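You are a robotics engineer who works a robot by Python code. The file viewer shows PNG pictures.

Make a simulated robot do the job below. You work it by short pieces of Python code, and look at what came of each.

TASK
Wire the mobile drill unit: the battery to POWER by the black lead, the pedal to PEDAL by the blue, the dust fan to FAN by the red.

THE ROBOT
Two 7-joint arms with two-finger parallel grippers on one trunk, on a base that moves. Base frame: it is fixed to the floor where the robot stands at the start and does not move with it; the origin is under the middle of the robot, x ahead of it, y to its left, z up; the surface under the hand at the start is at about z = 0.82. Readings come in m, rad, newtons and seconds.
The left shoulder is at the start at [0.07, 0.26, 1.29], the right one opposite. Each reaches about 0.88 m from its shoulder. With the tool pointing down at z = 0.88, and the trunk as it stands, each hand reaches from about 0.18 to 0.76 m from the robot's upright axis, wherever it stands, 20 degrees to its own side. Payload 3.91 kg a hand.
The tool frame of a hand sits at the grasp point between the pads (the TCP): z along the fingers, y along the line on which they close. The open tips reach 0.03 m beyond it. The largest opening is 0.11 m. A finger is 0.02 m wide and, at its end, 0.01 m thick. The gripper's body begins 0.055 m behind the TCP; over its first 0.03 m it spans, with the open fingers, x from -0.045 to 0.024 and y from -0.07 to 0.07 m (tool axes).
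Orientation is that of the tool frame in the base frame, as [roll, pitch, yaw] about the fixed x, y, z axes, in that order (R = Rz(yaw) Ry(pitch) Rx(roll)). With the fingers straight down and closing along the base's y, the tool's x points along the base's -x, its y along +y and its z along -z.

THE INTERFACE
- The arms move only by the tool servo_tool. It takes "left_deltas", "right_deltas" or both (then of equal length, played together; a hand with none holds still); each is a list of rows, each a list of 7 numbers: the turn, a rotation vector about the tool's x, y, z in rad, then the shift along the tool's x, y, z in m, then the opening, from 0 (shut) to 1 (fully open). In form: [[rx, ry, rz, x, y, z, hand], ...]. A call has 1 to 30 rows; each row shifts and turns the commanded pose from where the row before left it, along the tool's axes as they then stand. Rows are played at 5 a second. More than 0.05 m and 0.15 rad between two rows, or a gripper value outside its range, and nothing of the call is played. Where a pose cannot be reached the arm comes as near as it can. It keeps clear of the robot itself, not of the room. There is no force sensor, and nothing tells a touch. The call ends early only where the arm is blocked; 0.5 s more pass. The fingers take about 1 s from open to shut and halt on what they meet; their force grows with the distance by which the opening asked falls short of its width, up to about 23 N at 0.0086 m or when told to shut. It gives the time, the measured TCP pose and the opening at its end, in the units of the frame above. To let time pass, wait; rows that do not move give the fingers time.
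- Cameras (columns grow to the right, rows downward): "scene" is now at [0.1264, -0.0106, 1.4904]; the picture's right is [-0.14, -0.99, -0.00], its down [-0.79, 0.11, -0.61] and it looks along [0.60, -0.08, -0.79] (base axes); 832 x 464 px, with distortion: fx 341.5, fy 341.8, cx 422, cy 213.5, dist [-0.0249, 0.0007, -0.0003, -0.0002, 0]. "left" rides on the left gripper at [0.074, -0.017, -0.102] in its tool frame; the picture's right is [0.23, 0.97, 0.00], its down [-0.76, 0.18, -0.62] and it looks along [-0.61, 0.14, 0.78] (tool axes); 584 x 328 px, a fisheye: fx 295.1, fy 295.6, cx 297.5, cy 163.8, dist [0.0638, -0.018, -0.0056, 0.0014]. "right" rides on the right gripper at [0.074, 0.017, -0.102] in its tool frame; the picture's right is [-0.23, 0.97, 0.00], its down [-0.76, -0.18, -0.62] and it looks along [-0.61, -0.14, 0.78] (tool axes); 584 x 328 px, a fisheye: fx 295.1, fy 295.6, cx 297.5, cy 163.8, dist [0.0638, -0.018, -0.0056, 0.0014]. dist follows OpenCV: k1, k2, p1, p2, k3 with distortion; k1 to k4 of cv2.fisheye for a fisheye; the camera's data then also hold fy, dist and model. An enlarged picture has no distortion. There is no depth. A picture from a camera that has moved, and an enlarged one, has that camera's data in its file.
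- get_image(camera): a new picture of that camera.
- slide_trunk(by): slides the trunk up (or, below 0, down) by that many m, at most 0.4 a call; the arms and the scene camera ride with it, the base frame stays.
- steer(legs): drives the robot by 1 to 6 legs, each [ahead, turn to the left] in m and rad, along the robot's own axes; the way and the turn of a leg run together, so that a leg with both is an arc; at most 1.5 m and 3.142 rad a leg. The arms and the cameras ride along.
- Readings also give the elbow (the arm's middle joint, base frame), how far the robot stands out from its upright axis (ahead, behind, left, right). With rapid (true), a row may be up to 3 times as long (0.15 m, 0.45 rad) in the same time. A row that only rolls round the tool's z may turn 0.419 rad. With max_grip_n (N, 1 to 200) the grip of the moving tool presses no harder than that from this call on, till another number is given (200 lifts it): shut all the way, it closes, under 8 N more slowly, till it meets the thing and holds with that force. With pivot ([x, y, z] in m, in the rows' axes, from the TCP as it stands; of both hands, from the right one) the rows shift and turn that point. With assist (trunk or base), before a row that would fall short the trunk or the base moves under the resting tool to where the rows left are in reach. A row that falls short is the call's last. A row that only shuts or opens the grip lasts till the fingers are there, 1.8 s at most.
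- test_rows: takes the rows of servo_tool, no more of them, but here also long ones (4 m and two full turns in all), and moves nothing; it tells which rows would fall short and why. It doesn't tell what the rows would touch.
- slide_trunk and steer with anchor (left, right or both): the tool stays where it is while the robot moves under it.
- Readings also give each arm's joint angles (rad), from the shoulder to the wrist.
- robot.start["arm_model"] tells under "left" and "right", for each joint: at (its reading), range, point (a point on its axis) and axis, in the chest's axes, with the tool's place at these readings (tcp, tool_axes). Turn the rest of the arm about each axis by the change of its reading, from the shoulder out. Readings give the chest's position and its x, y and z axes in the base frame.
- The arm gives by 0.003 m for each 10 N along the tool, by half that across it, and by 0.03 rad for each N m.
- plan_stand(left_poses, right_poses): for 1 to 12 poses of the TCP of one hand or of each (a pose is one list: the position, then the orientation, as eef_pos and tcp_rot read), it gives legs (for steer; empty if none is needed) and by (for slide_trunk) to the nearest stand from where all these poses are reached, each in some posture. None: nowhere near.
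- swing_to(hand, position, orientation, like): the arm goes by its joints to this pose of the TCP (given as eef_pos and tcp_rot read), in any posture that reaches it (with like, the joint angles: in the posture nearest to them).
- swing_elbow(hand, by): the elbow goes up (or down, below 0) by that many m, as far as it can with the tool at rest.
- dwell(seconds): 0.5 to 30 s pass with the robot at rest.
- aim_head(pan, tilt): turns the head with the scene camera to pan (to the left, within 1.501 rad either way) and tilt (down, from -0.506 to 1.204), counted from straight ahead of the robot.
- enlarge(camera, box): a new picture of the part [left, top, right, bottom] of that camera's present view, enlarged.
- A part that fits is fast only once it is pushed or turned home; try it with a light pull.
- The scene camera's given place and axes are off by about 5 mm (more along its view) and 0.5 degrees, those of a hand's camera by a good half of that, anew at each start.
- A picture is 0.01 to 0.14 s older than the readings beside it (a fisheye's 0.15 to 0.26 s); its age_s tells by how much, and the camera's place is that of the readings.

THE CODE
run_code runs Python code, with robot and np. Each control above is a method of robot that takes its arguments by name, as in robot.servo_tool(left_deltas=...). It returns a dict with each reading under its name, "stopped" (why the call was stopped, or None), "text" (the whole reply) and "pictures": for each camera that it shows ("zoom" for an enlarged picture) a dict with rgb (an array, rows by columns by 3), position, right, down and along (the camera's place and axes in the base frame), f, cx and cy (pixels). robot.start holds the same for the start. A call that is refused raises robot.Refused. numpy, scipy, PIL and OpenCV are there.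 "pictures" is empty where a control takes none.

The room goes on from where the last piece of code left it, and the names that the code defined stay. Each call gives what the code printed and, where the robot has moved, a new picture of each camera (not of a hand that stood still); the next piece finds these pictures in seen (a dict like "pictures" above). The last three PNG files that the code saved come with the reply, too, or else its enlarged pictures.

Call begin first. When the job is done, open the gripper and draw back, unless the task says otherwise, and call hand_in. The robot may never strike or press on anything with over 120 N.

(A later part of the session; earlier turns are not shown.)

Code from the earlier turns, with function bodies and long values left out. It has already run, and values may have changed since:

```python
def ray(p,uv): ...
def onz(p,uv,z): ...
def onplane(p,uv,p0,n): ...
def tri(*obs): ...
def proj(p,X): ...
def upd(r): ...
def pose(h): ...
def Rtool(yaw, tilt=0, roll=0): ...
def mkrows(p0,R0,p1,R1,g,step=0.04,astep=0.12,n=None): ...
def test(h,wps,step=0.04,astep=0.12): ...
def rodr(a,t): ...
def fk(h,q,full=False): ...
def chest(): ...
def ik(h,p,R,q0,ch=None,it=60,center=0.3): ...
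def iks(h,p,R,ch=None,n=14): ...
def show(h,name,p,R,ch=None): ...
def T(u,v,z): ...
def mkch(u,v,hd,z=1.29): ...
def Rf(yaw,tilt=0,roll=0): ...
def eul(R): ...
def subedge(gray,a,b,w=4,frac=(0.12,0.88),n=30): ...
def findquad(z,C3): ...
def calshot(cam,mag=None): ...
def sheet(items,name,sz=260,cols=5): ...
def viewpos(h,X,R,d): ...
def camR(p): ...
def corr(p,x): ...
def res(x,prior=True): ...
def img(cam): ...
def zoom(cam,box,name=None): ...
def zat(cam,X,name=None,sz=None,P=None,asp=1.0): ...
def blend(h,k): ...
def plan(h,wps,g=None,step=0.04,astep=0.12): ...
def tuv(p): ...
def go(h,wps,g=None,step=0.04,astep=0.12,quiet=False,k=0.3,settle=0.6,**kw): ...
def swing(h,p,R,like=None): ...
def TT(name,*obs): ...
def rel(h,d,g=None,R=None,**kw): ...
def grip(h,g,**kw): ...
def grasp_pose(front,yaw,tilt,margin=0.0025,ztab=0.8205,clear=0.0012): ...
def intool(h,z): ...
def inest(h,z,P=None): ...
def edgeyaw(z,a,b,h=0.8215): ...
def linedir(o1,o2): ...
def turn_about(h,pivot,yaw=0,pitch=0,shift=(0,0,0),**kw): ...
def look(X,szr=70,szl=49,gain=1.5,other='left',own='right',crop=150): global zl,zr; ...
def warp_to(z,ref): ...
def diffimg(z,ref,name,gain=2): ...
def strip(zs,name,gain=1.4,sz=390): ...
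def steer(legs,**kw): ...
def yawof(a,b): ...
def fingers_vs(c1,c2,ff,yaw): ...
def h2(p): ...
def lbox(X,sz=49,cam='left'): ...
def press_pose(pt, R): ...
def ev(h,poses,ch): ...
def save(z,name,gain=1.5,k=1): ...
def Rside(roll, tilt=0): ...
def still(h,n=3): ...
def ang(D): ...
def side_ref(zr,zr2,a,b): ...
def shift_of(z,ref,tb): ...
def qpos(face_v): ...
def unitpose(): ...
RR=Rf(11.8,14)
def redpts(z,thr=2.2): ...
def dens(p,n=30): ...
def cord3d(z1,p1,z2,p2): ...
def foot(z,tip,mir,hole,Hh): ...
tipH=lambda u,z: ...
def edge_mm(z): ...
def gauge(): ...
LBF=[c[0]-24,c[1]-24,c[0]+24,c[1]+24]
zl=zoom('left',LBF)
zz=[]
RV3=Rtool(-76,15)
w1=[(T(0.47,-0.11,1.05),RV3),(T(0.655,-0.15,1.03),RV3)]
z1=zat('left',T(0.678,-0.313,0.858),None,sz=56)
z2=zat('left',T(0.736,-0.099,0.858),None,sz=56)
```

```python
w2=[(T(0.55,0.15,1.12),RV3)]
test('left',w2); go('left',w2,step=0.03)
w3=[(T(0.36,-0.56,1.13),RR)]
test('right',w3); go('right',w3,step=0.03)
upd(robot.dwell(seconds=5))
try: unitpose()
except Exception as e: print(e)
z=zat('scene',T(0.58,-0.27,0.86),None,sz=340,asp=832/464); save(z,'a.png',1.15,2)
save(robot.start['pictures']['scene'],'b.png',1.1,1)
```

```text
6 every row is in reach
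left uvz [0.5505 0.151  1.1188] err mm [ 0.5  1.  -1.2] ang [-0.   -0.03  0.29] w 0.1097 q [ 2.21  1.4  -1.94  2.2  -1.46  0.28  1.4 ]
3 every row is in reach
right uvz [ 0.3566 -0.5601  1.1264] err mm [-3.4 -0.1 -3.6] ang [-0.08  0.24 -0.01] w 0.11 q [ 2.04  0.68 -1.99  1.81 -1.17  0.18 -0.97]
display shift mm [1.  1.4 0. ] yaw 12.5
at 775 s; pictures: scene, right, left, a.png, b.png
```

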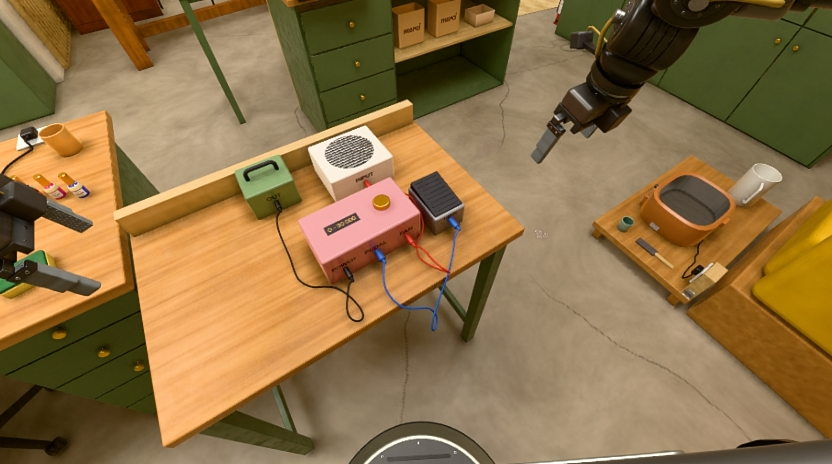

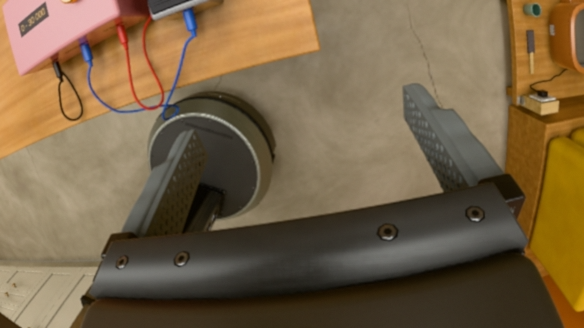

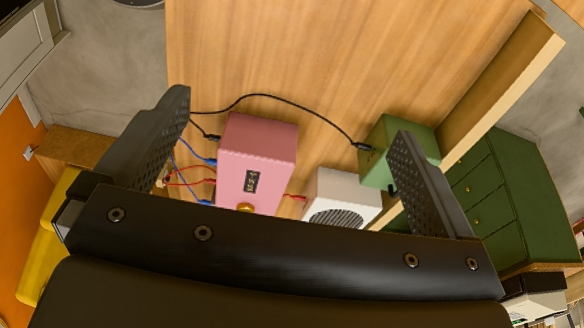

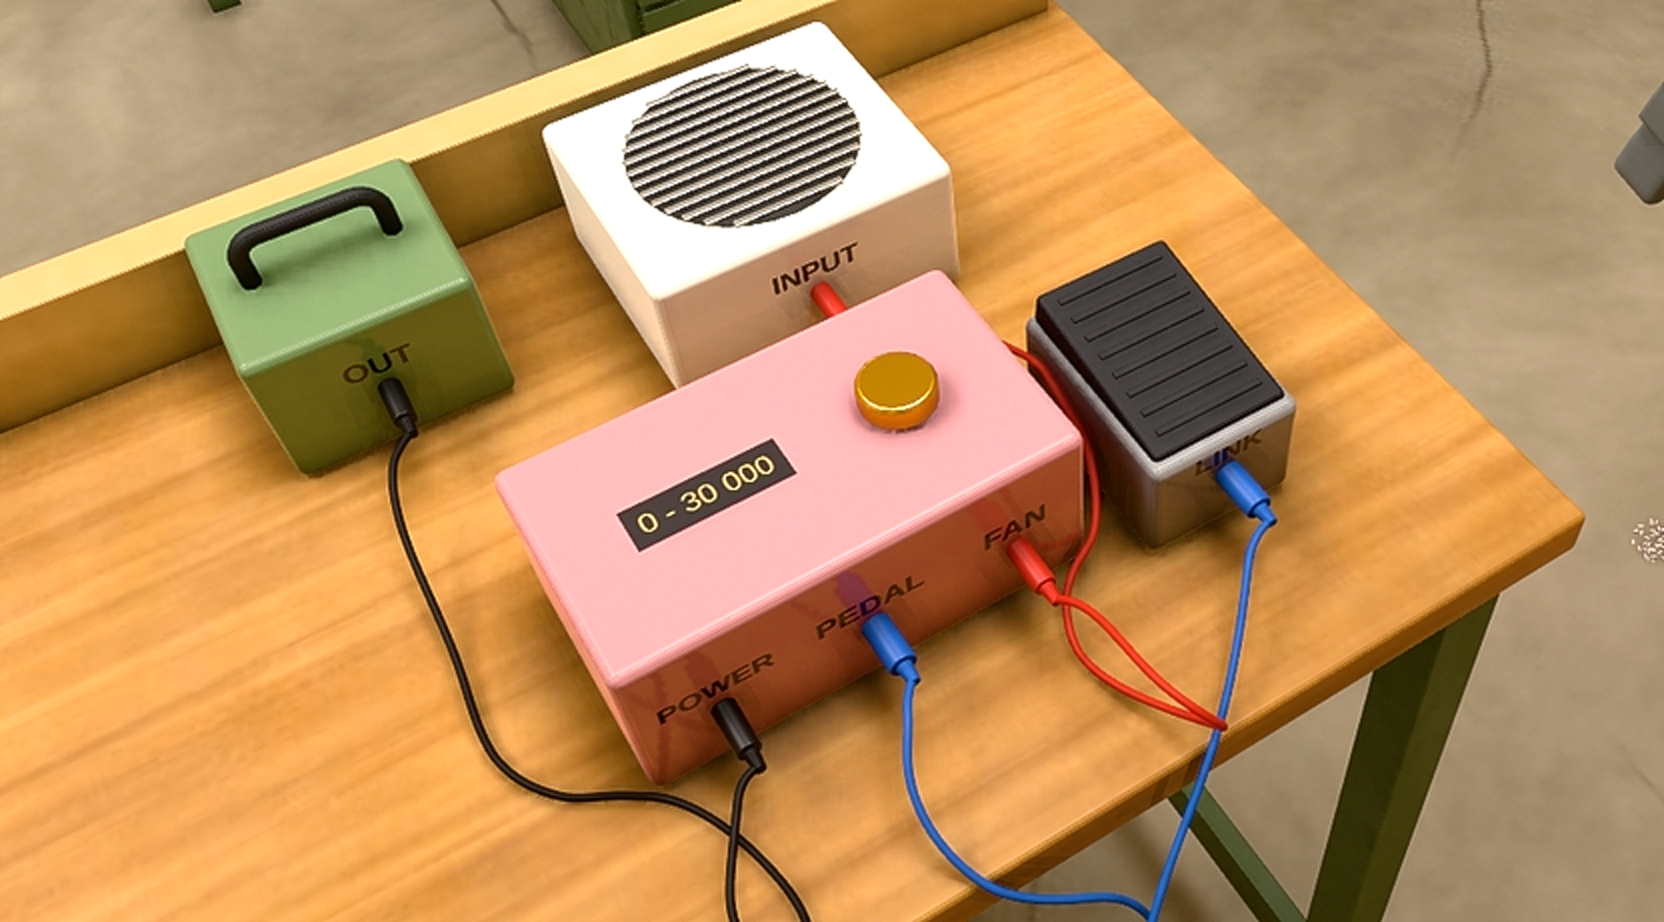

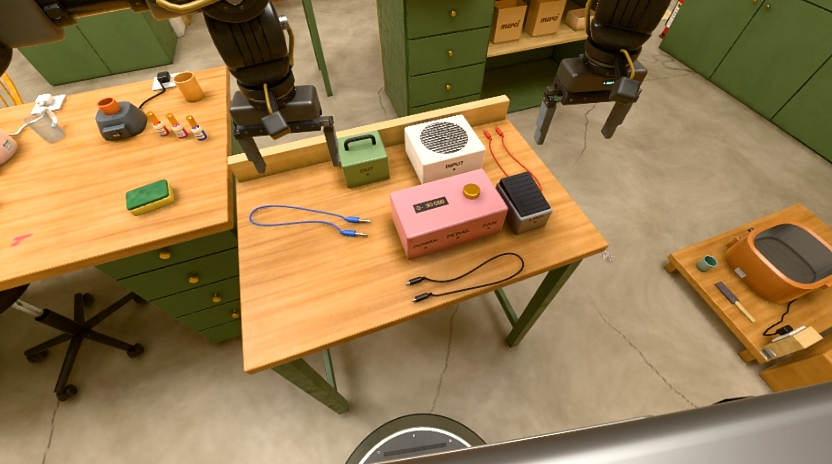

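Request:
hand_in()

```text
Handed in.
```

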